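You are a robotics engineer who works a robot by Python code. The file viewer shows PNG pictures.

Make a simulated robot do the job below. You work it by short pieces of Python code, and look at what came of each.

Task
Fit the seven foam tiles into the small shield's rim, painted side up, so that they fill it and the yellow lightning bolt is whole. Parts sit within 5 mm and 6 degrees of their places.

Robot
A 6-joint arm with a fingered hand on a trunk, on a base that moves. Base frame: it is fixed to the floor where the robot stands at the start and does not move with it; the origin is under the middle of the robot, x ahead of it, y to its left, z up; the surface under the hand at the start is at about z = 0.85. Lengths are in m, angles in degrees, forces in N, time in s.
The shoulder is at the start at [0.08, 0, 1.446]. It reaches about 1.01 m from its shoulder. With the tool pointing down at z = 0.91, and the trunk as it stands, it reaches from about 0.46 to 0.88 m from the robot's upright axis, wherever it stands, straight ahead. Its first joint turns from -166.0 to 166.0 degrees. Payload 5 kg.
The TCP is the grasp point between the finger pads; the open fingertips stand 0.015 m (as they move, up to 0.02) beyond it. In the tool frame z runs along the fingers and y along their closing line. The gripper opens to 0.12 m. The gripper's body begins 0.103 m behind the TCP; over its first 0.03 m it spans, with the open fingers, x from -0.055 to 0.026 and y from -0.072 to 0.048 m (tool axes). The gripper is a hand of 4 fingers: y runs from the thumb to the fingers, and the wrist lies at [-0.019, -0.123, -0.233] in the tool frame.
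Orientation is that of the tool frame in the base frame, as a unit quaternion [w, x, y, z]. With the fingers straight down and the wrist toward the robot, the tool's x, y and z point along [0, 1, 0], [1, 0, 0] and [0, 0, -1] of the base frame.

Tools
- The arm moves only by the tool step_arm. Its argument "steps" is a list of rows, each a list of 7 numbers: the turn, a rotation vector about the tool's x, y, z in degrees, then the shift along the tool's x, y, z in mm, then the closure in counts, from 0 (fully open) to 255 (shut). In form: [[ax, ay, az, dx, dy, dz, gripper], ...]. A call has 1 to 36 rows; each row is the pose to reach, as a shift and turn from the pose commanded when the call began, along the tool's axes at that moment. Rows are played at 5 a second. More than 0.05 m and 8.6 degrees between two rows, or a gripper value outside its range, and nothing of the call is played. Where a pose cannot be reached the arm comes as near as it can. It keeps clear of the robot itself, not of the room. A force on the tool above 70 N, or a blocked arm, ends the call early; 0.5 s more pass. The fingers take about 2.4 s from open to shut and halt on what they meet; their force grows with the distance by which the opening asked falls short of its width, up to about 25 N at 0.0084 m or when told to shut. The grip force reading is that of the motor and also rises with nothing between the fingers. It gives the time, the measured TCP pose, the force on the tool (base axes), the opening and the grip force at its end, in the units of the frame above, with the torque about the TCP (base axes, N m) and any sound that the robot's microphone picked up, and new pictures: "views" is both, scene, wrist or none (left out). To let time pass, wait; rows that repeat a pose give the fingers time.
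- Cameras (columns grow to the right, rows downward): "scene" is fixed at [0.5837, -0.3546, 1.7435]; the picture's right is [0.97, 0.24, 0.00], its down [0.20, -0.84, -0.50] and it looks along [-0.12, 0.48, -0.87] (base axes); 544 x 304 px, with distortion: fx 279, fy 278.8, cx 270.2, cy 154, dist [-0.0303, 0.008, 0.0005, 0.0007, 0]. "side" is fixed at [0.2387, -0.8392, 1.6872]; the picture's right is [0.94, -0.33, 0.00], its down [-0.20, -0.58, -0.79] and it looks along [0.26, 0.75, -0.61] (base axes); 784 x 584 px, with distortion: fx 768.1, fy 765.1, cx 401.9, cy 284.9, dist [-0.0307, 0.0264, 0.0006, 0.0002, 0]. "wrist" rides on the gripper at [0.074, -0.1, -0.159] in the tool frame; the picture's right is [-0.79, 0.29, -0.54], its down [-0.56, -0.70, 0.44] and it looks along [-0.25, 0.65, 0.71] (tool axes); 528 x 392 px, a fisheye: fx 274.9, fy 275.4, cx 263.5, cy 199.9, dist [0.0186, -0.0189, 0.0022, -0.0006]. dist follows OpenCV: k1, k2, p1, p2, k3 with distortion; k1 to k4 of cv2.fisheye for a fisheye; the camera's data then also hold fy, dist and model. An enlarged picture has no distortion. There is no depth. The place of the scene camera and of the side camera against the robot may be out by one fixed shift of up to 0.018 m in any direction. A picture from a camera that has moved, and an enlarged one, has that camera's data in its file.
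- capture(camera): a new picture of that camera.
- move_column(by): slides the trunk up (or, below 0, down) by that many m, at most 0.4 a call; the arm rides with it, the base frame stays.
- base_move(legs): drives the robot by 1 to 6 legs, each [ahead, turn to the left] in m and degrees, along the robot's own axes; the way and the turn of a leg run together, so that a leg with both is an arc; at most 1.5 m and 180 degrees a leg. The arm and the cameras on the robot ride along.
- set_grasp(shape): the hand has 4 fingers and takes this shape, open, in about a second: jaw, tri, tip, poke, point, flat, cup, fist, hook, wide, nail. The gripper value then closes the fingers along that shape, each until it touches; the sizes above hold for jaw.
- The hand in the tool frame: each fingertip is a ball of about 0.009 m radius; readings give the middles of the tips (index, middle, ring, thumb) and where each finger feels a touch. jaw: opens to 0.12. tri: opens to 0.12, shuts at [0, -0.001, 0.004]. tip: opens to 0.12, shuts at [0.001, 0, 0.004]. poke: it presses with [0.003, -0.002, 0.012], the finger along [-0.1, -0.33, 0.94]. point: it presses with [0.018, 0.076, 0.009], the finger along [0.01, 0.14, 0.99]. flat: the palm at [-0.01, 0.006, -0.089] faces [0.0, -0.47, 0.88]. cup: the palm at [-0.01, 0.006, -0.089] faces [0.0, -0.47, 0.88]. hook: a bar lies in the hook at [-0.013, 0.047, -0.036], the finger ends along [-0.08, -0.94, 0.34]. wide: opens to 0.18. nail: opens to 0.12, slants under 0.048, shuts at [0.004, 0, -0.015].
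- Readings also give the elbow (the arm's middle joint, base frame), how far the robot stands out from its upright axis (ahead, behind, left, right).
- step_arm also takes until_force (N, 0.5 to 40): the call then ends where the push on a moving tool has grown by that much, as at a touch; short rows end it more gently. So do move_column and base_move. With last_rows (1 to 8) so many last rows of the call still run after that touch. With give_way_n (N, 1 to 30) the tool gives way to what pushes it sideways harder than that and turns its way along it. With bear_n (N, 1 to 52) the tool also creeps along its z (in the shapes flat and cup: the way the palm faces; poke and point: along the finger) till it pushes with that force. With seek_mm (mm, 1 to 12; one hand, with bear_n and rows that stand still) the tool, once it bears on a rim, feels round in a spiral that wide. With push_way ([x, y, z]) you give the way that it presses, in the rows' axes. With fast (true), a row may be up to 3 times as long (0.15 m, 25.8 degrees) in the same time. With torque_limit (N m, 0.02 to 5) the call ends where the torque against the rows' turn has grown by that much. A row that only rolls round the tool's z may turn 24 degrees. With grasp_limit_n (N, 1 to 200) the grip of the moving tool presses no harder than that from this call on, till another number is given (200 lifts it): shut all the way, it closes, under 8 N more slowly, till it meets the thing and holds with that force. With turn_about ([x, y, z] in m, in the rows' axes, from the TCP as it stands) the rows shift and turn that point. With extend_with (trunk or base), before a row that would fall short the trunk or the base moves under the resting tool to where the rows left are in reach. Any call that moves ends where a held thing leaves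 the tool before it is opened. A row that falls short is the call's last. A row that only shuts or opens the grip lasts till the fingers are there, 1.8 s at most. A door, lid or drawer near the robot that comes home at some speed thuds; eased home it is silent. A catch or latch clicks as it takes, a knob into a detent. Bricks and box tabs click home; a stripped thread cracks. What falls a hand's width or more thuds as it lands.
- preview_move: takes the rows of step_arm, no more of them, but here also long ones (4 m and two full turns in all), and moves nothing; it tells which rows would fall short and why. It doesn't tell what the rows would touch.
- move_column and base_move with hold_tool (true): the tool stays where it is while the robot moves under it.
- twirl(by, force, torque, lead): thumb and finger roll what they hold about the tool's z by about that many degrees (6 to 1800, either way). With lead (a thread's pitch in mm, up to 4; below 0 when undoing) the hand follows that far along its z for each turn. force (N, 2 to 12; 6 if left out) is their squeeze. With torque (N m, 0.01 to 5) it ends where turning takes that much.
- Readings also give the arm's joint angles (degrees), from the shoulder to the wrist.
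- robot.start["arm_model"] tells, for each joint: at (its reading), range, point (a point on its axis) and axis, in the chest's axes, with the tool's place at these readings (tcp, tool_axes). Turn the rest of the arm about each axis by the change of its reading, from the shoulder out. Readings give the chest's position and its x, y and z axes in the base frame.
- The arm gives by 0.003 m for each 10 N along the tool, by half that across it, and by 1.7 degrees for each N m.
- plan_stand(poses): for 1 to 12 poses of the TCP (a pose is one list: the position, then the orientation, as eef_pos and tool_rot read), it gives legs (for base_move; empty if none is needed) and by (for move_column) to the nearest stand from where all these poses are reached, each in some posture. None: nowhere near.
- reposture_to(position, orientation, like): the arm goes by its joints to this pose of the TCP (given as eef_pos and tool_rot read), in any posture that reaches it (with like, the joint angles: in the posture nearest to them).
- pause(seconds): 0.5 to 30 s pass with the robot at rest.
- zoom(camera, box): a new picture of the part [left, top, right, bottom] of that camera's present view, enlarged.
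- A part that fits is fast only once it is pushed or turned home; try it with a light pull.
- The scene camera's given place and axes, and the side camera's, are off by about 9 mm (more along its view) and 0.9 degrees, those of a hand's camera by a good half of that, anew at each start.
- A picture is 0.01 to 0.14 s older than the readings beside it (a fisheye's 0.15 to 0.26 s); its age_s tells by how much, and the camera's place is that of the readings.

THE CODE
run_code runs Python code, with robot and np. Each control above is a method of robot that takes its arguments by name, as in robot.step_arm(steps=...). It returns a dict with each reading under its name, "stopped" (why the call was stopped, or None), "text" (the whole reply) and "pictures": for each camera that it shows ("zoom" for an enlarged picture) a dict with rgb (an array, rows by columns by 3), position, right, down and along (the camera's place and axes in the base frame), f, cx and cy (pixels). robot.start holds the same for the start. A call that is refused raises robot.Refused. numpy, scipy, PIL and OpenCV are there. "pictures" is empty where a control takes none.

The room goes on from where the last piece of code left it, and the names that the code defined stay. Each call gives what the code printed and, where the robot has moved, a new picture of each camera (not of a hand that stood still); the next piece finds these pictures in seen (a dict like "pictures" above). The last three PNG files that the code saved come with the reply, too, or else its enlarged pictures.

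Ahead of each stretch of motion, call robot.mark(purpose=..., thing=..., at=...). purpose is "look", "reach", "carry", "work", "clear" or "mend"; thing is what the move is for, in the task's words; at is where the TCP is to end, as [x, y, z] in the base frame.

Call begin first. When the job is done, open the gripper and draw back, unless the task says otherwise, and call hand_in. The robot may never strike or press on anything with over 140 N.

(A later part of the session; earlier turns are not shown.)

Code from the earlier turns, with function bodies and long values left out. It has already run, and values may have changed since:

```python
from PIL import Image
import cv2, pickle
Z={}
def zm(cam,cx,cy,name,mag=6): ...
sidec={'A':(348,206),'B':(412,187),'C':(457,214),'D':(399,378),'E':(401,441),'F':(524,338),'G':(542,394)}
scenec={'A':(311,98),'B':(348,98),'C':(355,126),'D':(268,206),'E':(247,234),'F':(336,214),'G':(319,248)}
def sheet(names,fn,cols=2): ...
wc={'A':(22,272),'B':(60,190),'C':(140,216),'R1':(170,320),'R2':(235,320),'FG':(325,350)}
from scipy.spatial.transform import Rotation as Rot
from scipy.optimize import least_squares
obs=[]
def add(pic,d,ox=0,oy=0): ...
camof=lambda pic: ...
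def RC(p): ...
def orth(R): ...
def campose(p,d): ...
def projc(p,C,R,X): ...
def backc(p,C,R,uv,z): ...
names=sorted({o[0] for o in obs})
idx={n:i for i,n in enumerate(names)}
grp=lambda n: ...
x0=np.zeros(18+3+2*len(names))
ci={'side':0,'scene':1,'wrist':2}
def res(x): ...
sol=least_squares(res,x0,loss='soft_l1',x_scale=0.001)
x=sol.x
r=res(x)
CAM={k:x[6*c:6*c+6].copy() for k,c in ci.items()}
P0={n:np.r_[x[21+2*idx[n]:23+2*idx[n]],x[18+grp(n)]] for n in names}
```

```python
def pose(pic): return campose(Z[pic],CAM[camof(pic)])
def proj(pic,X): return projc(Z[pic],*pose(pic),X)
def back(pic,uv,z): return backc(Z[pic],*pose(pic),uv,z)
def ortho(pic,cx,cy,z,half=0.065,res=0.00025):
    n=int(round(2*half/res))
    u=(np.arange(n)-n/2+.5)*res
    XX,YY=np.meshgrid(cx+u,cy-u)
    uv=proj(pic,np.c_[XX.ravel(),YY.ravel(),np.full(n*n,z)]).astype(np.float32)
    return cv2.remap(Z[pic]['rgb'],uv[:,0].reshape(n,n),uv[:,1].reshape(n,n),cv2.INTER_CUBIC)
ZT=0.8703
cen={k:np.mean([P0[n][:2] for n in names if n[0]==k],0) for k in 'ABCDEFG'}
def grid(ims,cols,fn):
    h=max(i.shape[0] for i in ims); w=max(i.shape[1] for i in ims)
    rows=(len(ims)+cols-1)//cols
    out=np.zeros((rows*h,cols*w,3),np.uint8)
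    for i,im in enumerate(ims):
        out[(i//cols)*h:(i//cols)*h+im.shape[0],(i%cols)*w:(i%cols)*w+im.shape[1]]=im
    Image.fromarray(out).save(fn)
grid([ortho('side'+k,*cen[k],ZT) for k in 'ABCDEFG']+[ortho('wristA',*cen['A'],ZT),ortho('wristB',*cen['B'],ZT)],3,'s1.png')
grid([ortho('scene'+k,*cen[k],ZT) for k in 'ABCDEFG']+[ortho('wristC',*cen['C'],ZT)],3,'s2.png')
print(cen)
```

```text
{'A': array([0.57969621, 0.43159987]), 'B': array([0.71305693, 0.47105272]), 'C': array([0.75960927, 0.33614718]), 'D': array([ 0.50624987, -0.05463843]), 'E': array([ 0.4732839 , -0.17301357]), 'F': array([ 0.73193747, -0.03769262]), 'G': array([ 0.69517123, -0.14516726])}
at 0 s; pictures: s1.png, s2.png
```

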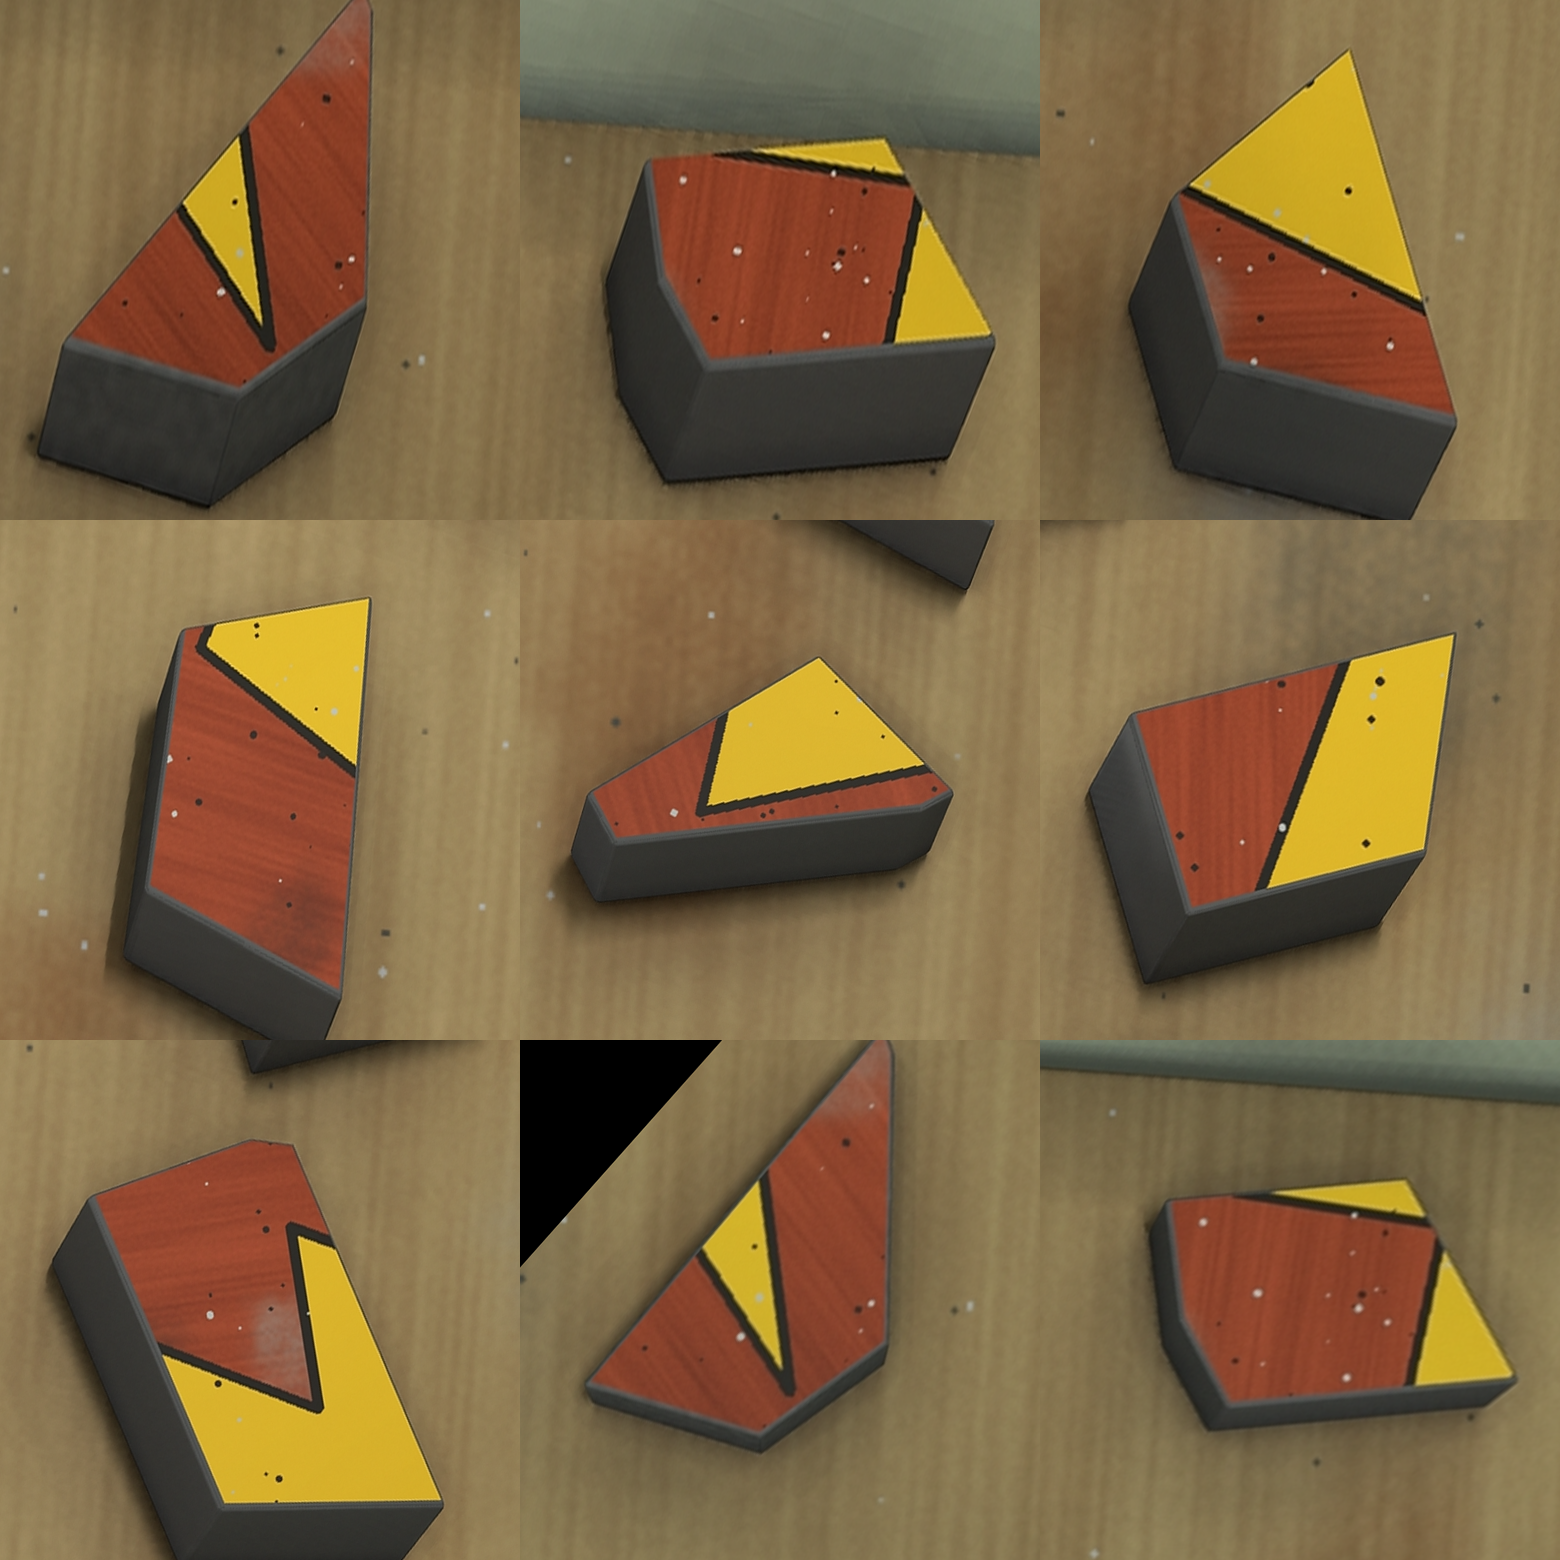

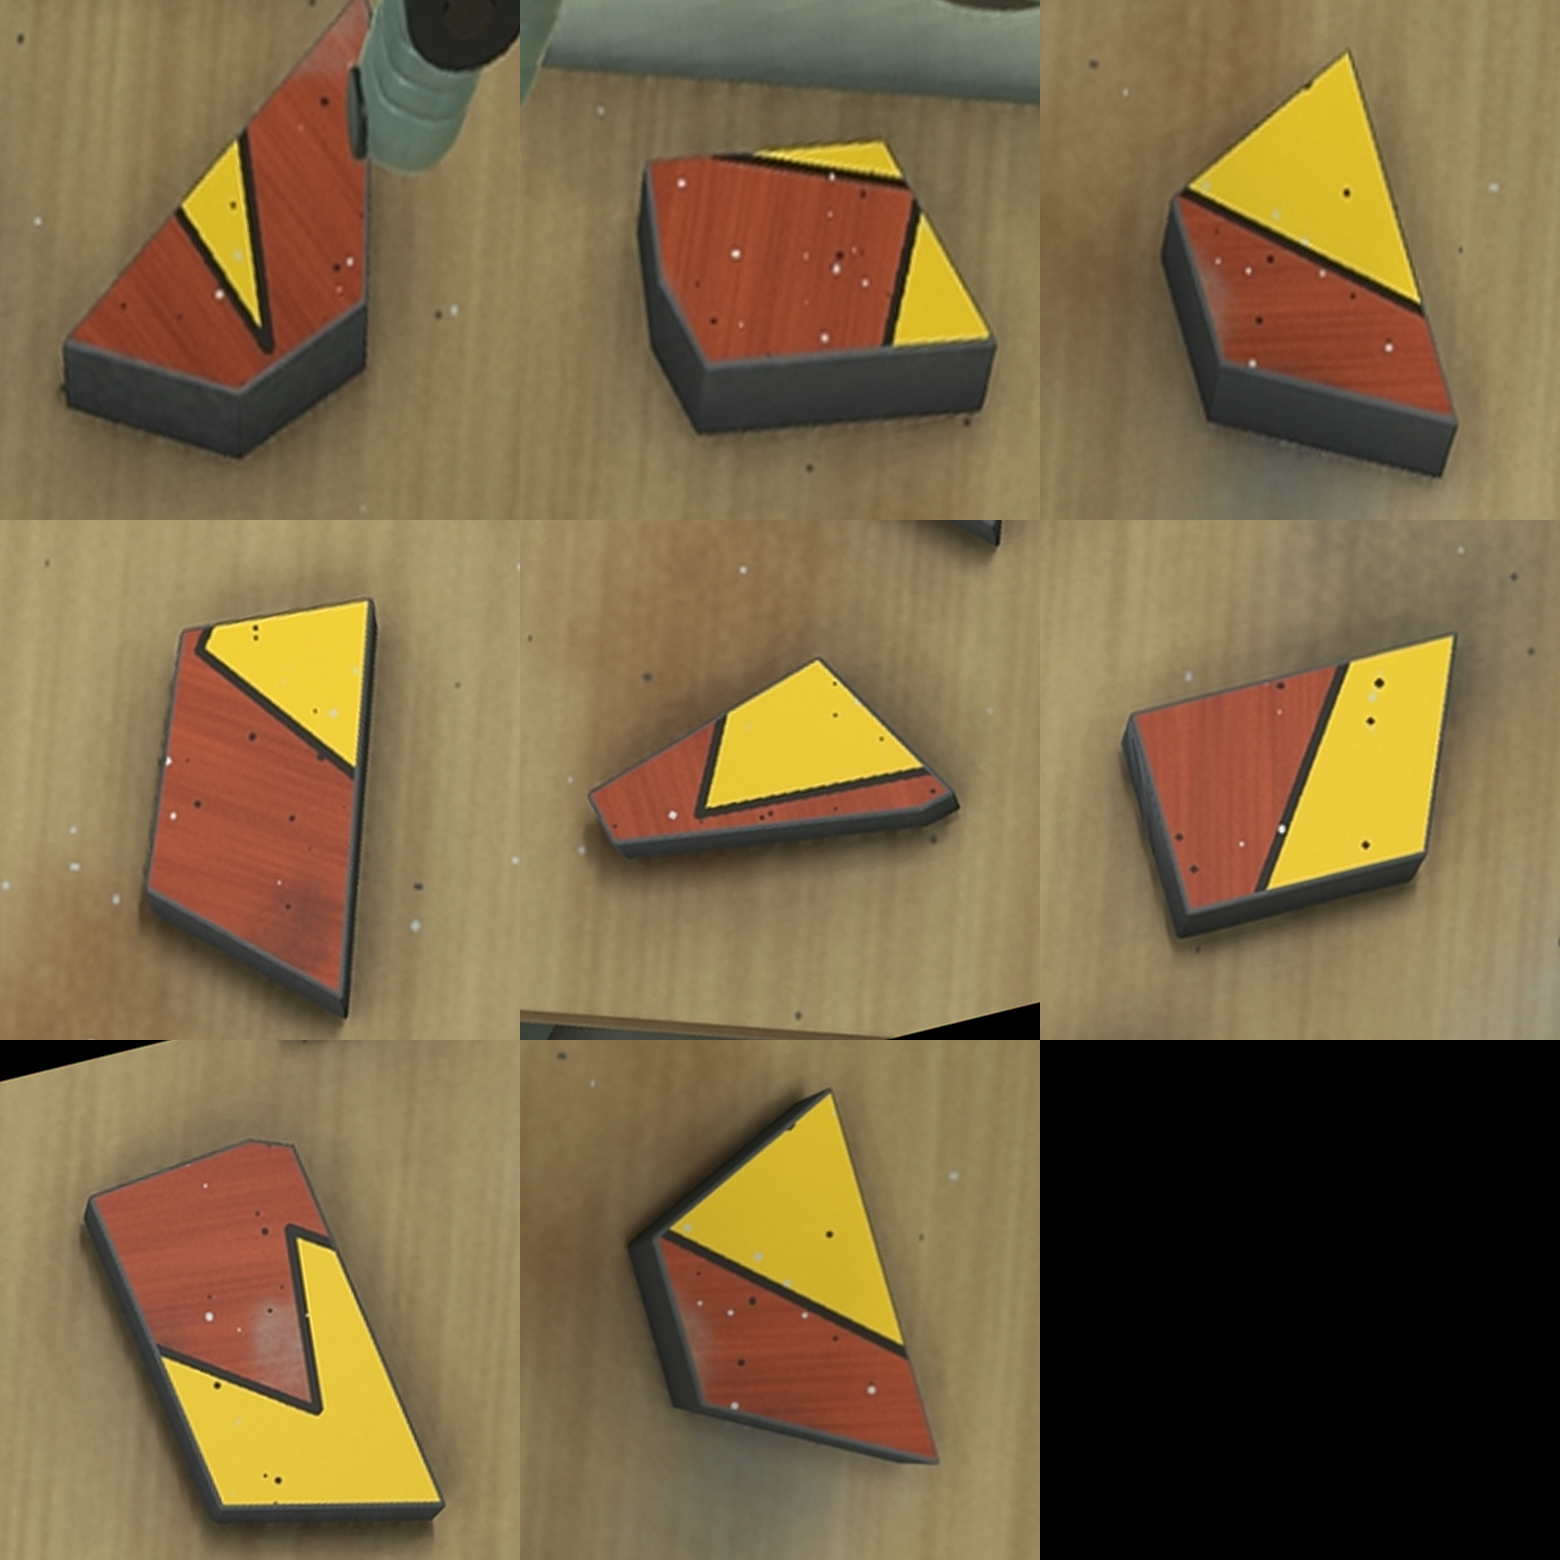

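```python
px={'A':[(63,342),(363,-9),(373,15),(367,305),(238,394)],
'B':[(127,160),(366,138),(475,341),(187,369),(140,283)],
'C':[(310,48),(417,422),(179,365),(132,200)],
'D':[(371,77),(342,478),(146,370),(182,110)],
'E':[(299,136),(433,272),(402,290),(95,324),(67,274)],
'F':[(416,112),(385,333),(148,394),(91,194)],
'G':[(293,104),(444,466),(220,468),(89,157),(251,98)]}
T={k:np.array([[cen[k][0]+(u-259.5)*.00025,cen[k][1]-(v-259.5)*.00025] for u,v in p])[::-1] for k,p in px.items()} # CCW
def area(p): return 0.5*np.sum(p[:,0]*np.roll(p[:,1],-1)-p[:,1]*np.roll(p[:,0],-1))
def centroid(p):
    c=p[:,0]*np.roll(p[:,1],-1)-p[:,1]*np.roll(p[:,0],-1)
    return ((p+np.roll(p,-1,0))*c[:,None]).sum(0)/(3*c.sum())
RIM=np.array([P0['Vi%d'%i][:2] for i in range(9)])
def desc(p):
    e=np.roll(p,-1,0)-p; a=np.degrees(np.arctan2(e[:,1],e[:,0]))
    return 'len',np.round(np.hypot(*e.T)*1000,1),'dir',np.round(a,1),'int',np.round(180-(a-np.roll(a,1))%360,1)
for k in T: print(k,round(area(T[k])*1e6),*desc(T[k]))
print(sum(area(T[k]) for k in T)*1e6,area(RIM)*1e6,*desc(RIM))
# grain
gr={}
for k in T:
    im=ortho('side'+k,*cen[k],ZT).astype(float)
    red=(im[...,0]>1.8*im[...,1])&(im[...,0]>100)
    red=cv2.erode(red.astype(np.uint8),np.ones((13,13)))>0
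    g=cv2.GaussianBlur(im[...,0],(0,0),1.5); gx=cv2.Sobel(g,6,1,0); gy=-cv2.Sobel(g,6,0,1)
    m=np.hypot(gx,gy); red&=m<np.percentile(m[red],90)
    gr[k]=(np.degrees(0.5*np.angle(((gx+1j*gy)[red]**2).sum()))+90)%180
print(gr)
def R2(a):
    a=np.radians(a); return np.array([[np.cos(a),-np.sin(a)],[np.sin(a),np.cos(a)]])
TC={k:centroid(T[k]) for k in T}
tex={k:ortho('side'+k,*TC[k],ZT,half=0.075) for k in T}
def render(place,c=(0.6,0.15),half=0.13,res=0.00025,bg=None):
    n=int(round(2*half/res)); out=np.full((n,n,3),200,np.uint8) if bg is None else bg.copy()
    u=(np.arange(n)-n/2+.5)*res; XX,YY=np.meshgrid(c[0]+u,c[1]-u)
    topx=lambda p:np.round(np.c_[(p[:,0]-c[0])/res+n/2-.5,-(p[:,1]-c[1])/res+n/2-.5]*16).astype(np.int32)
    for k,(px_,py_,a) in place.items():
        q=np.stack([XX-px_,YY-py_],-1)@R2(a)
        w=cv2.remap(tex[k],(q[...,0]/.00025+299.5).astype(np.float32),(-q[...,1]/.00025+299.5).astype(np.float32),1)
        m=np.zeros((n,n),np.uint8); cv2.fillPoly(m,[topx((T[k]-TC[k])@R2(a).T+(px_,py_))],1,shift=4)
        out[m>0]=w[m>0]
        cv2.putText(out,k,tuple(int(t) for t in topx(np.array([[px_,py_]]))[0]//16),0,1,(255,255,255),2)
    cv2.polylines(out,[topx(RIM)],True,(0,0,255),1,shift=4)
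    return out
ims=[render({k:(0,0,-4.4-gr[k])},c=(0,0),half=0.065,res=0.00033) for k in T]
grid(ims,4,'s1.png')
```

```text
A 3779 len [ 39.2  72.5   6.5 115.4  45.6] dir [  34.6   88.8  112.6 -130.5  -16.5] int [128.8 125.8 156.2  63.1  66. ]
B 3670 len [24.5 72.3 57.6 60.  30.9] dir [ -61.3    5.6  118.2 -174.7  -84. ] int [157.4 113.1  67.3 113.   89.2]
C 3732 len [42.9 61.2 97.3 58.5] dir [ -74.1  -13.5  106.  -139.5] int [114.6 119.4  60.6  65.5]
D 4052 len [ 65.6  55.9 100.5  48. ] dir [ -97.9  -28.9   85.9 -170.1] int [107.8 111.   65.3  76. ]
E 2277 len [14.3 77.2  9.  47.7 67.5] dir [ -60.8    6.3   30.1  134.6 -149.3] int [ 91.5 112.9 156.2  75.6 103.8]
F 3755 len [52.  61.2 55.8 83.8] dir [ -74.1   14.4   82.  -165.8] int [ 88.3  91.5 112.4  67.9]
G 4851 len [43.1 84.4 56.  98.1 10.6] dir [-160.   -67.2    0.5  112.6  171.9] int [151.9  87.2 112.3  67.9 120.8]
26117.093749999975 27977.27659465105 len [77.5 59.7 84.3 72.3 41.6 72.9 85.1 58.3 77.5] dir [  96.3  163.9 -168.4 -146.9  -96.   -41.2  -20.3    7.1   74.4] int [158.1 112.4 152.3 158.5 129.2 125.2 159.1 152.5 112.7]
{'A': np.float64(124.29559866214751), 'B': np.float64(80.69819497828898), 'C': np.float64(3.162519901009844), 'D': np.float64(161.31984125308819), 'E': np.float64(107.13930701130361), 'F': np.float64(90.27578382213342), 'G': np.float64(7.976706538255527)}
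at 0 s; pictures: s1.png
```

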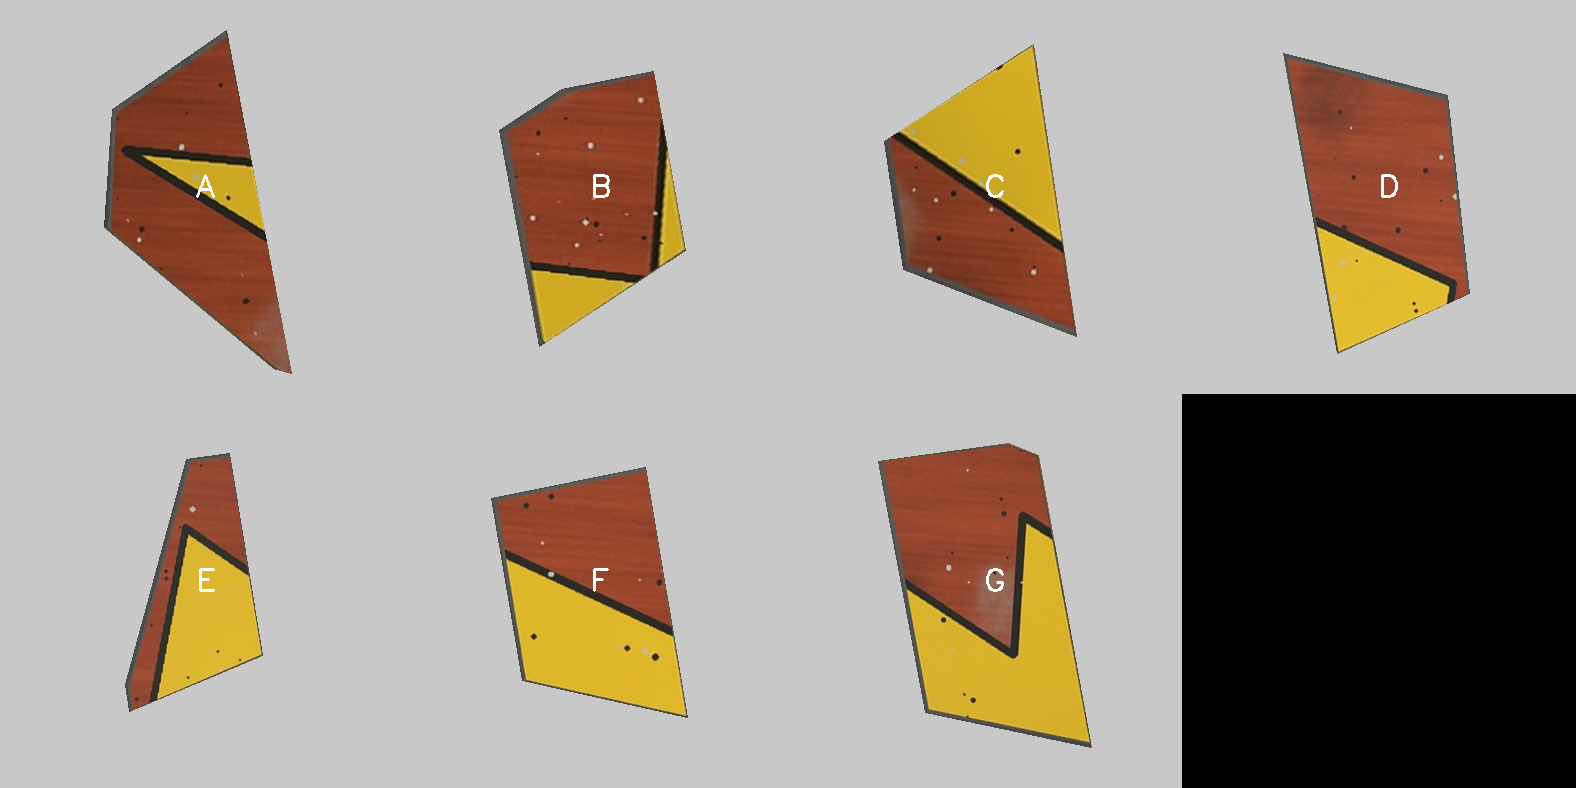

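```python
K='ABCDEFG'
init={'A':(0.525,0.155,-130.6),'B':(0.565,0.185,-85),'C':(0.585,0.125,-7),'D':(0.675,0.185,-165.7),'E':(0.68,0.11,68.4),'F':(0.62,0.195,-94.7),'G':(0.635,0.115,167.6)}
rimadj=[('A',0,4),('A',1,5),('A',2,6),('A',4,3),('B',0,3),('B',4,2),('C',1,6),('F',0,2),('G',0,7),('G',4,6),('D',0,0),('D',1,1),('E',0,7),('E',1,8),('E',2,0)]
adj=[('B',1,'A',3),('C',0,'A',3),('B',2,'C',3),('F',1,'B',3),('G',3,'C',2),('F',2,'G',2),('F',3,'D',2),('E',4,'G',1),('E',3,'D',3)]
def poly(k,pl): return (T[k]-TC[k])@R2(pl[2]).T+pl[:2]
def edge(p,i): return p[i],p[(i+1)%len(p)]
def outd(p,i,q):
    a,b=edge(p,i); t=(b-a)/np.linalg.norm(b-a); return (q-a)@np.array([t[1],-t[0]])
def solve_layout():
    def f(x):
        pl={k:x[3*i:3*i+3] for i,k in enumerate(K)}; P={k:poly(k,pl[k]) for k in K}; r=[]
        for k,i,j in rimadj: r+=[-outd(RIM,j,q)-x[21] for q in edge(P[k],i)]
        for k,i,m,j in adj: r+=[outd(P[m],j,q)-x[22] for q in edge(P[k],i)]
        return np.array(r)*1000
    s=least_squares(f,np.r_[np.concatenate([init[k] for k in K]),0.001,0.001],x_scale=np.r_[[.001,.001,1]*7,.001,.001])
    print('gaps rim, tile',s.x[21:]*1000,'rms',np.sqrt((s.fun**2).mean()),np.round(s.fun,1))
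    return {k:s.x[3*i:3*i+3] for i,k in enumerate(K)}
PL=solve_layout()
for k in K: print(k,np.round(TC[k],4),np.round(PL[k],4))
Image.fromarray(render(PL)).save('s1.png')
```

```text
gaps rim, tile [1.25622789 1.73571944] rms 0.26907879865924916 [-0.4 -0.   0.2  0.2  0.   0.3  0.3  0.5 -0.2 -0.2  0.5 -0.   0.1 -0.
  0.1 -0.3  0.4 -0.1 -0.2 -0.4  0.5 -0.2 -0.6  0.1 -0.2 -0.1 -0.2  0.1
 -0.2  0.2 -0.3  0.6  0.2 -0.1  0.4 -0.3  0.1  0.  -0.   0.2 -0.3  0.1
 -0.1  0.1  0.2 -0.2  0.  -0.4]
A [0.5796 0.4378] [   0.5251    0.1483 -130.082 ]
B [0.7193 0.472 ] [  0.5675   0.1824 -85.4364]
C [0.763  0.3371] [ 0.5834  0.1126 -6.9408]
D [ 0.508  -0.0555] [   0.6737    0.1861 -166.4595]
E [ 0.4714 -0.17  ] [ 0.6813  0.1124 68.3258]
F [ 0.7319 -0.036 ] [  0.6228   0.194  -94.6656]
G [ 0.696  -0.1539] [6.346000e-01 1.105000e-01 1.665244e+02]
at 0 s; pictures: s1.png
```

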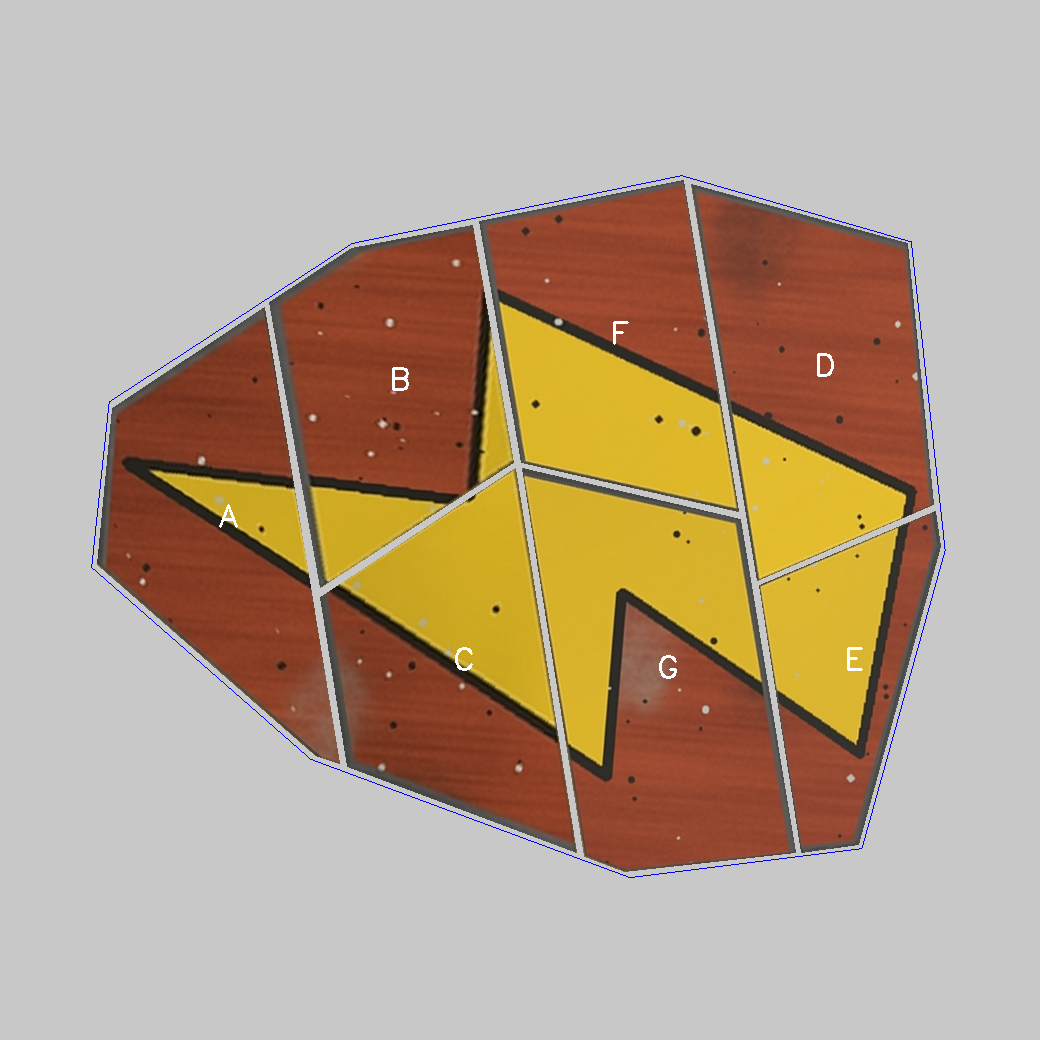

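```python
def vheight(pic,top,bot,ztop):
    X=back(pic,top,ztop)[0]
    s=least_squares(lambda z:proj(pic,[X[0],X[1],z[0]])[0]-bot,[ztop-0.01])
    return round((ztop-s.x[0])*1000,1),np.round(s.fun,1)
print('tile',vheight('sideF',(369,383),(362,435),ZT),vheight('sideG',(427,405),(419,458),ZT),vheight('sideD',(528,406),(526,463),ZT),vheight('sideE',(250,375),(251,429),ZT),vheight('sideC',(340,341),(339,390),ZT))
print('rim',vheight('sideR3',(449,373),(448,393),.8709),'board',vheight('sideR3',(449,373),(447,425),.8709),vheight('sideR4',(600,298),(599,322),.8709),vheight('sideR4',(600,298),(597,354),.8709),vheight('sideR2',(174,200),(174,221),.8709))
print('wall corner',back('sideC',(483,20),0.854),back('sideC',(783,450),0.854),back('sideF',(783,278),0.854),back('sideA',(0,218),0.854),back('sideE',(783,466),0.854),back('sideE',(75,584),.854))
am=robot.start['arm_model']
JA=[0,1,3,4,5,6]
q0=np.array(am['at'])[JA]; LIM=np.array(am['range'])[JA]
PT=np.array(am['point'])[JA]; AX=np.array(am['axis'])[JA]; AX/=np.linalg.norm(AX,axis=1)[:,None]
TCP0=np.array(am['tcp']); RT0=orth(np.array(am['tool_axes']).T)
def fk(q,h=1.4461,pts=False):
    R=np.eye(3); t=np.zeros(3); P=[]; A=[]
    for i in range(6):
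        P.append(R@PT[i]+t+[0,0,h]); A.append(R@AX[i])
        Ri=Rot.from_rotvec(AX[i]*np.radians(q[i]-q0[i])).as_matrix()
        t=R@(PT[i]-Ri@PT[i])+t; R=R@Ri
    out=(R@TCP0+t+[0,0,h],R@RT0)
    return out+(np.array(P),np.array(A)) if pts else out
def Rpsi(psi):
    a=np.radians(psi); y=np.array([np.cos(a),np.sin(a),0]); z=np.array([0,0,-1.]); return np.c_[np.cross(y,z),y,z]
def ik(p,R,q,h=1.4461,it=60):
    q=np.array(q,float)
    for _ in range(it):
        pp,RR,P,A=fk(q,h,True)
        e=np.r_[p-pp,0.3*Rot.from_matrix(R@RR.T).as_rotvec()]
        if np.linalg.norm(e)<1e-5: break
        J=np.r_[np.cross(A,pp-P).T,0.3*A.T]
        dq=np.degrees(J.T@np.linalg.solve(J@J.T+1e-5*np.eye(6),e))
        q+=dq*min(1,15/np.abs(dq).max())
        q[2]=max(q[2],-8)
    return q,np.linalg.norm(e)
def margin(q): return np.minimum(q-LIM[:,0],LIM[:,1]-q).min()
def sweep(xy,z,h):
    q,e=ik(np.r_[xy,z],Rpsi(0),q0,h); out={}
    for sg in (1,-1):
        qq=q.copy()
        for psi in range(0,sg*260,sg*5):
            qq,e=ik(np.r_[xy,z],Rpsi(psi),qq,h)
            if e>1e-3 or margin(qq)<0: break
        out[sg]=(psi-5*sg,np.round(qq).astype(int).tolist())
    return out
for h in (1.446,1.50,1.55):
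    print('h',h)
    for k in K: print(k,'pick',sweep(TC[k],0.875,h),'place',sweep(PL[k][:2],0.89,h))
```

```text
tile (np.float64(18.7), array([0.1, 0. ])) (np.float64(18.7), array([-1.2, -0.2])) (np.float64(20.2), array([0.5, 0. ])) (np.float64(19.0), array([ 0.4, -0. ])) (np.float64(19.1), array([-1.3, -0.1]))
rim (np.float64(7.2), array([ 1.2, -0. ])) board (np.float64(18.9), array([ 2.5, -0. ])) (np.float64(8.7), array([-1.1, -0.1])) (np.float64(20.5), array([-2. , -0.2])) (np.float64(7.9), array([-0.3, -0. ]))
wall corner [[0.8817933  0.51599078 0.854     ]] [[0.86014646 0.22698672 0.854     ]] [[ 0.8394448  -0.05599721  0.854     ]] [[0.4638474 0.5488085 0.854    ]] [[ 0.54200159 -0.24098432  0.854     ]] [[ 0.38134659 -0.21880353  0.854     ]]
h 1.446
A pick {1: (120, [-31, 57, 14, 37, -77, -105]), -1: (-55, [-52, 56, 16, -34, -88, 118])} place {1: (115, [-6, 22, 82, 37, -115, -102]), -1: (-75, [-33, 16, 91, -38, -117, 99])}
B pick {1: (-5, [-41, 57, 14, -31, -47, 57]), -1: (5, [-41, 57, 14, -31, -47, 57])} place {1: (135, [-11, 35, 60, 32, -116, -120]), -1: (-80, [-34, 25, 76, -36, -116, 107])}
C pick {1: (55, [-19, 64, -2, 37, -39, -65]), -1: (-20, [-33, 52, 25, -35, -61, 71])} place {1: (125, [-3, 33, 62, 32, -116, -118]), -1: (-85, [-26, 24, 79, -37, -115, 104])}
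D pick {1: (90, [21, 16, 87, 37, -116, -103]), -1: (-100, [-9, 10, 96, -38, -117, 99])} place {1: (120, [-8, 65, -1, 32, -84, -126]), -1: (-100, [-27, 53, 25, -27, -103, 132])}
E pick {1: (70, [38, 15, 90, 38, -115, -100]), -1: (-115, [7, 9, 97, -38, -117, 98])} place {1: (115, [-1, 63, 4, 32, -87, -126]), -1: (-115, [-19, 57, 18, -23, -103, 140])}
F pick {1: (80, [14, 55, 18, 36, -82, -107]), -1: (-105, [-7, 65, -3, -32, -82, 128])} place {1: (150, [-14, 65, -1, 22, -94, -146]), -1: (-130, [-26, 60, 11, -12, -106, 161])}
G pick {1: (75, [24, 64, -1, 36, -77, -117]), -1: (-120, [4, 58, 13, -31, -91, 127])} place {1: (155, [-7, 59, 13, 16, -105, -153]), -1: (-105, [-22, 38, 54, -30, -115, 125])}
h 1.5
A pick {1: (105, [-30, 50, 19, 39, -67, -94]), -1: (-40, [-52, 49, 21, -37, -78, 107])} place {1: (140, [-10, 28, 63, 28, -116, -129]), -1: (-90, [-32, 20, 76, -32, -116, 118])}
B pick {1: (-5, [-41, 53, 16, -29, -44, 56]), -1: (5, [-41, 53, 16, -29, -44, 56])} place {1: (190, [-21, 49, 24, 4, -109, -174]), -1: (-115, [-29, 37, 47, -20, -115, 146])}
C pick {1: (-5, [-30, 47, 25, -25, -42, 44]), -1: (5, [-30, 47, 25, -25, -42, 44])} place {1: (185, [-14, 46, 29, 2, -112, -176]), -1: (-115, [-23, 34, 53, -24, -115, 138])}
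D pick {1: (110, [18, 21, 71, 29, -116, -125]), -1: (-115, [-7, 14, 82, -32, -116, 118])} place {1: (105, [-7, 52, 17, 36, -81, -113]), -1: (-85, [-28, 55, 11, -32, -86, 126])}
E pick {1: (90, [35, 19, 74, 31, -115, -122]), -1: (-130, [8, 13, 83, -33, -116, 117])} place {1: (100, [0, 54, 13, 36, -81, -115]), -1: (-100, [-21, 52, 17, -29, -93, 131])}
F pick {1: (65, [14, 49, 22, 39, -71, -97]), -1: (-90, [-8, 50, 20, -36, -81, 112])} place {1: (130, [-11, 48, 26, 30, -96, -127]), -1: (-110, [-29, 53, 16, -21, -99, 146])}
G pick {1: (60, [25, 54, 10, 40, -70, -106]), -1: (-110, [3, 60, -2, -35, -76, 126])} place {1: (130, [-3, 57, 7, 26, -91, -138]), -1: (-125, [-19, 55, 11, -18, -99, 152])}
h 1.55
A pick {1: (90, [-31, 55, -2, 47, -46, -95]), -1: (-25, [-52, 47, 17, -41, -64, 100])} place {1: (190, [-20, 37, 39, 3, -112, -175]), -1: (-145, [-23, 35, 42, -5, -113, 172])}
B pick {1: (-5, [-41, 50, 17, -26, -41, 54]), -1: (5, [-41, 50, 17, -26, -41, 54])} place {1: (145, [-13, 52, 7, 24, -88, -144]), -1: (-125, [-28, 51, 10, -13, -96, 160])}
C pick {1: (-5, [-30, 47, 18, -24, -35, 44]), -1: (5, [-30, 47, 18, -24, -35, 44])} place {1: (145, [-6, 44, 26, 21, -100, -146]), -1: (-135, [-19, 51, 11, -12, -96, 162])}
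D pick {1: (155, [8, 29, 50, 8, -115, -167]), -1: (-145, [-2, 23, 60, -18, -115, 150])} place {1: (90, [-6, 48, 18, 39, -70, -104]), -1: (-70, [-29, 45, 22, -36, -80, 114])}
E pick {1: (135, [25, 28, 52, 10, -115, -164]), -1: (-160, [13, 22, 62, -18, -116, 148])} place {1: (85, [1, 44, 25, 38, -74, -103]), -1: (-85, [-22, 48, 16, -34, -82, 122])}
F pick {1: (50, [14, 45, 20, 41, -58, -89]), -1: (-75, [-8, 47, 16, -40, -67, 105])} place {1: (110, [-8, 48, 17, 36, -79, -118]), -1: (-90, [-31, 44, 25, -29, -92, 131])}
G pick {1: (45, [25, 53, 1, 46, -54, -103]), -1: (-90, [3, 48, 13, -40, -69, 110])} place {1: (110, [-1, 44, 26, 33, -87, -121]), -1: (-105, [-22, 44, 26, -26, -96, 136])}
at 0 s; pictures: none, as the robot has not moved
```

```python
def ikfull(p,psi,h):
    # continuation from a mid pose
    q,e=ik(np.array([0.58,0.1,0.9]),Rpsi(0),q0,h)
    for s in np.linspace(0,1,max(6,int(abs(psi)/8))):
        q,e=ik(np.array([0.58,0.1,0.9])*(1-s)+s*np.array(p),Rpsi(psi*s),q,h,it=25)
    q,e=ik(np.array(p),Rpsi(psi),q,h)
    return q,e
opts={'A':[(132,2),(139.5,9.5)],'B':[(28.5,-57)],'C':[(16.5,9.5)],'D':[(174,7.5),(81,-85.4)],'E':[(-71,-3),(37,105)],'F':[(4,-90.5),(104,9.5)],'G':[(-88.5,78),(23,189.5),(-157,9.5)]}
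for k in K:
    for a,b in opts[k]:
        print(k,a,b)
        for h in (1.30,1.34,1.38,1.41,1.446,1.48,1.52,1.561):
            s=''
            for p,psi in ((np.r_[TC[k],0.874],a),(np.r_[PL[k][:2],0.888],b)):
                q,e=ikfull(p,psi,h); el=fk(q,h,True)[2][2]
                s+=' | '+(('%s m%.0f elbz %.2f'%(np.round(q).astype(int).tolist(),margin(q),el[2])) if e<1e-3 and margin(q)>-6 else '--')
            print('   ',h,s)
```

```text
.10 | [-21, 7, 130, -12, -101, 13] m14 elbz 0.90
    1.34  | [-31, 55, 36, 37, -98, -98] m17 elbz 1.14 | [-21, 3, 127, -11, -94, 15] m20 elbz 0.94
    1.38  | [-31, 58, 22, 36, -89, -104] m20 elbz 1.20 | [-21, 0, 122, -11, -87, 16] m25 elbz 0.97
    1.41  | -- | [-21, -2, 119, -11, -82, 17] m28 elbz 1.00
    1.446  | -- | [-21, -3, 114, -12, -75, 18] m33 elbz 1.04
    1.48  | -- | [-21, -4, 109, -12, -70, 20] m38 elbz 1.07
    1.52  | -- | [-21, -5, 103, -13, -63, 21] m44 elbz 1.11
    1.561  | -- | [-21, -5, 96, -14, -57, 23] m51 elbz 1.15
A 139.5 9.5
    1.3  | [-32, 59, 34, 36, -103, -102] m12 elbz 1.13 | [-18, 6, 130, -5, -100, 6] m15 elbz 0.90
    1.34  | [-32, 62, 21, 35, -95, -108] m19 elbz 1.18 | [-18, 3, 127, -5, -93, 7] m20 elbz 0.94
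    1.38  | -- | [-18, 0, 122, -5, -86, 8] m25 elbz 0.97
    1.41  | -- | [-18, -2, 119, -5, -80, 8] m28 elbz 1.00
    1.446  | -- | [-18, -4, 114, -6, -74, 9] m33 elbz 1.04
    1.48  | -- | [-18, -5, 109, -6, -68, 9] m38 elbz 1.07
    1.52  | -- | [-18, -5, 103, -6, -62, 10] m44 elbz 1.11
    1.561  | -- | [-18, -5, 96, -7, -55, 11] m51 elbz 1.15
B 28.5 -57
    1.3  | [-36, 49, 56, -5, -68, 8] m47 elbz 1.06 | [-34, 23, 105, -44, -120, 66] m-5 elbz 0.94
    1.34  | [-36, 48, 50, -5, -62, 9] m48 elbz 1.10 | [-34, 21, 101, -42, -116, 70] m-1 elbz 0.97
    1.38  | [-36, 48, 43, -6, -55, 9] m41 elbz 1.14 | [-34, 19, 97, -40, -111, 75] m4 elbz 1.01
    1.41  | [-36, 50, 35, -6, -48, 10] m33 elbz 1.18 | [-34, 17, 94, -39, -108, 78] m7 elbz 1.03
    1.446  | [-36, 58, 12, -8, -33, 13] m10 elbz 1.26 | [-34, 16, 89, -38, -103, 81] m12 elbz 1.07
    1.48  | -- | [-34, 16, 85, -38, -99, 85] m16 elbz 1.10
    1.52  | -- | [-34, 16, 78, -37, -94, 89] m21 elbz 1.14
    1.561  | -- | [-34, 16, 70, -37, -88, 93] m27 elbz 1.18
C 16.5 9.5
    1.3  | [-26, 43, 67, -6, -73, 10] m42 elbz 1.03 | [-11, 12, 122, -1, -98, 1] m17 elbz 0.91
    1.34  | [-26, 41, 63, -6, -68, 10] m47 elbz 1.06 | [-11, 9, 119, -1, -91, 1] m24 elbz 0.94
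    1.38  | [-26, 41, 57, -7, -62, 11] m53 elbz 1.10 | [-11, 6, 115, -1, -84, 1] m31 elbz 0.98
    1.41  | [-26, 41, 52, -7, -57, 12] m50 elbz 1.13 | [-11, 4, 112, -1, -79, 1] m35 elbz 1.01
    1.446  | [-26, 42, 44, -8, -50, 13] m42 elbz 1.17 | [-11, 3, 107, -1, -73, 1] m40 elbz 1.04
    1.48  | [-26, 45, 33, -9, -41, 15] m31 elbz 1.22 | [-11, 2, 102, -1, -67, 1] m45 elbz 1.07
    1.52  | -- | [-11, 2, 96, -1, -61, 1] m51 elbz 1.11
    1.561  | -- | [-11, 2, 89, -1, -54, 2] m58 elbz 1.16
D 174 7.5
    1.3  | -- | [-18, 25, 103, -6, -91, 8] m24 elbz 0.95
    1.34  | -- | [-18, 22, 100, -6, -85, 9] m30 elbz 0.98
    1.38  | -- | [-18, 20, 96, -6, -79, 9] m36 elbz 1.01
    1.41  | -- | [-18, 19, 92, -6, -74, 10] m41 elbz 1.04
    1.446  | -- | [-18, 18, 88, -7, -69, 11] m46 elbz 1.07
    1.48  | -- | [-18, 17, 83, -7, -63, 11] m52 elbz 1.10
    1.52  | -- | [-18, 17, 76, -7, -57, 12] m58 elbz 1.14
    1.561  | -- | [-18, 18, 68, -8, -49, 13] m66 elbz 1.19
D 81 -85.4
    1.3  | -- | [-29, 44, 67, -40, -121, 96] m-6 elbz 1.04
    1.34  | -- | [-29, 43, 63, -38, -117, 100] m-2 elbz 1.07
    1.38  | [23, 15, 101, 42, -118, -84] m-3 elbz 1.00 | [-29, 42, 57, -36, -112, 104] m3 elbz 1.10
    1.41  | [23, 14, 97, 40, -115, -88] m0 elbz 1.02 | [-29, 42, 53, -35, -108, 107] m7 elbz 1.13
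    1.446  | [23, 13, 92, 38, -110, -92] m5 elbz 1.06 | [-29, 43, 45, -34, -102, 111] m13 elbz 1.17
    1.48  | [23, 12, 87, 37, -106, -95] m9 elbz 1.09 | [-29, 45, 35, -34, -96, 115] m19 elbz 1.22
    1.52  | [23, 12, 81, 36, -100, -100] m15 elbz 1.13 | --
    1.561  | [23, 13, 72, 36, -95, -104] m20 elbz 1.17 | --
E -71 -3
    1.3  | [10, 4, 130, -34, -110, 42] m5 elbz 0.90 | [-12, 23, 105, -9, -92, 12] m23 elbz 0.94
    1.34  | [10, 1, 126, -33, -104, 46] m11 elbz 0.93 | [-12, 21, 102, -9, -86, 12] m29 elbz 0.97
    1.38  | [10, -2, 122, -32, -98, 50] m17 elbz 0.97 | [-12, 18, 98, -9, -80, 13] m35 elbz 1.01
    1.41  | [10, -4, 118, -32, -94, 53] m21 elbz 1.00 | [-12, 17, 94, -9, -76, 14] m39 elbz 1.03
    1.446  | [10, -5, 113, -32, -88, 56] m27 elbz 1.04 | [-12, 16, 90, -9, -70, 15] m45 elbz 1.07
    1.48  | [10, -6, 108, -32, -83, 59] m32 elbz 1.07 | [-12, 16, 85, -10, -65, 16] m50 elbz 1.10
    1.52  | [10, -6, 102, -33, -78, 63] m37 elbz 1.11 | [-12, 16, 78, -10, -58, 17] m57 elbz 1.14
    1.561  | [10, -6, 94, -34, -72, 67] m43 elbz 1.15 | [-12, 16, 70, -11, -51, 19] m64 elbz 1.18
E 37 105
    1.3  | [40, 12, 120, 41, -116, -54] m-1 elbz 0.91 | [0, 46, 64, 40, -115, -90] m0 elbz 1.04
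    1.34  | [40, 9, 116, 39, -111, -59] m4 elbz 0.94 | [0, 44, 59, 38, -110, -93] m5 elbz 1.08
    1.38  | [40, 6, 112, 37, -105, -63] m10 elbz 0.98 | [0, 44, 54, 37, -105, -97] m10 elbz 1.11
    1.41  | [40, 5, 109, 37, -101, -66] m14 elbz 1.01 | [0, 44, 49, 36, -101, -101] m14 elbz 1.14
    1.446  | [40, 4, 104, 36, -97, -70] m18 elbz 1.04 | [0, 45, 40, 36, -95, -105] m20 elbz 1.19
    1.48  | [40, 3, 99, 36, -92, -73] m23 elbz 1.08 | [0, 49, 27, 36, -88, -110] m25 elbz 1.24
    1.52  | [40, 3, 92, 36, -87, -77] m28 elbz 1.12 | --
    1.561  | [40, 3, 85, 36, -81, -81] m34 elbz 1.16 | --
F 4 -90.5
    1.3  | [7, 28, 94, 7, -86, -9] m29 elbz 0.96 | --
    1.34  | [7, 26, 90, 7, -80, -10] m35 elbz 0.99 | --
    1.38  | [7, 24, 86, 7, -74, -11] m41 elbz 1.02 | [-31, 37, 67, -36, -120, 108] m-5 elbz 1.08
    1.41  | [7, 23, 82, 7, -69, -11] m46 elbz 1.05 | [-31, 36, 63, -35, -116, 111] m-1 elbz 1.10
    1.446  | [7, 23, 77, 7, -64, -12] m51 elbz 1.09 | [-31, 36, 57, -33, -111, 114] m4 elbz 1.14
    1.48  | [7, 23, 72, 8, -58, -13] m57 elbz 1.12 | [-31, 37, 50, -32, -106, 118] m9 elbz 1.18
    1.52  | [7, 23, 64, 8, -51, -14] m62 elbz 1.16 | [-31, 40, 38, -31, -98, 123] m17 elbz 1.23
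    1.561  | [7, 25, 54, 10, -43, -16] m52 elbz 1.21 | --
F 104 9.5
    1.3  | [12, 61, 30, 34, -106, -111] m9 elbz 1.14 | [-20, 19, 112, -6, -94, 8] m21 elbz 0.93
    1.34  | -- | [-20, 16, 108, -6, -88, 9] m27 elbz 0.96
    1.38  | -- | [-20, 14, 105, -6, -82, 9] m33 elbz 0.99
    1.41  | -- | [-20, 12, 101, -6, -77, 10] m38 elbz 1.02
    1.446  | -- | [-20, 11, 97, -7, -71, 11] m44 elbz 1.05
    1.48  | -- | [-20, 10, 92, -7, -66, 11] m49 elbz 1.09
    1.52  | -- | [-20, 10, 85, -7, -59, 12] m56 elbz 1.13
    1.561  | -- | [-20, 11, 78, -8, -52, 13] m63 elbz 1.17
G -88.5 78
    1.3  | [3, 36, 80, -39, -108, 70] m7 elbz 0.99 | [1, 31, 92, 39, -110, -62] m5 elbz 0.97
    1.34  | [3, 34, 76, -38, -103, 74] m12 elbz 1.03 | [1, 28, 89, 38, -105, -65] m10 elbz 1.00
    1.38  | [3, 33, 71, -37, -99, 78] m16 elbz 1.06 | [1, 27, 85, 37, -101, -69] m14 elbz 1.03
    1.41  | [3, 33, 67, -37, -95, 81] m20 elbz 1.09 | [1, 26, 81, 37, -97, -72] m18 elbz 1.06
    1.446  | [3, 33, 61, -37, -90, 84] m25 elbz 1.12 | [1, 25, 76, 36, -93, -75] m22 elbz 1.09
    1.48  | [3, 33, 54, -37, -85, 88] m30 elbz 1.16 | [1, 25, 71, 36, -88, -78] m27 elbz 1.13
    1.52  | [3, 36, 43, -38, -78, 93] m37 elbz 1.21 | [1, 25, 63, 37, -82, -82] m33 elbz 1.17
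    1.561  | [3, 42, 22, -41, -67, 102] m20 elbz 1.29 | [1, 27, 53, 38, -76, -87] m39 elbz 1.22
G 23 189.5
    1.3  | [23, 31, 89, 26, -92, -39] m23 elbz 0.97 | --
    1.34  | [23, 29, 86, 26, -87, -41] m28 elbz 1.00 | --
    1.38  | [23, 27, 81, 26, -82, -44] m33 elbz 1.04 | --
    1.41  | [23, 27, 77, 26, -78, -46] m37 elbz 1.06 | [-13, 57, 23, 2, -117, -177] m-5 elbz 1.22
    1.446  | [23, 26, 72, 27, -73, -49] m42 elbz 1.10 | --
    1.48  | [23, 26, 66, 28, -67, -51] m48 elbz 1.13 | --
    1.52  | [23, 27, 58, 30, -61, -55] m54 elbz 1.18 | --
    1.561  | [23, 30, 46, 33, -53, -61] m44 elbz 1.23 | --
G -157 9.5
    1.3  | -- | [-9, 18, 114, 0, -95, 0] m20 elbz 0.92
    1.34  | -- | [-9, 15, 110, 0, -88, 0] m27 elbz 0.96
    1.38  | -- | [-9, 13, 106, 0, -82, 0] m33 elbz 0.99
    1.41  | -- | [-9, 11, 103, 0, -77, 0] m38 elbz 1.02
    1.446  | -- | [-9, 10, 98, 0, -71, 0] m44 elbz 1.05
    1.48  | -- | [-9, 9, 94, 0, -66, 0] m49 elbz 1.08
    1.52  | -- | [-9, 9, 87, 0, -59, 0] m56 elbz 1.12
    1.561  | -- | [-9, 9, 80, 0, -52, 0] m63 elbz 1.17
at 0 s; pictures: none, as the robot has not moved
```

```python
a=zm('side',440,75,'sideH0',4); b=zm('side',440,110,'sideH1',6); c=zm('scene',345,65,'sceneH0',3); d=zm('wrist',300,185,'wristH0',4)
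grid([a['rgb'],b['rgb'],c['rgb'],d['rgb']],2,'s1.png')
Rt=Rpsi(0); tips=np.array(robot.start['fingertips'])@Rt.T+robot.start['eef_pos']
for n in ('sideH1','sceneH0','wristH0','wristR2','sceneB'): print(n,np.round(proj(n,tips),0).tolist())
```

```text
sideH1 [[591.0, 362.0], [623.0, 395.0], [660.0, 410.0], [141.0, 437.0]]
sceneH0 [[339.0, 267.0], [338.0, 284.0], [339.0, 297.0], [203.0, 245.0]]
wristH0 [[165.0, 289.0], [231.0, 338.0], [315.0, 378.0], [-35.0, 927.0]]
wristR2 [[428.0, -233.0], [486.0, -189.0], [562.0, -153.0], [249.0, 336.0]]
sceneB [[394.0, 182.0], [393.0, 215.0], [394.0, 244.0], [118.0, 137.0]]
at 0 s; pictures: s1.png
```

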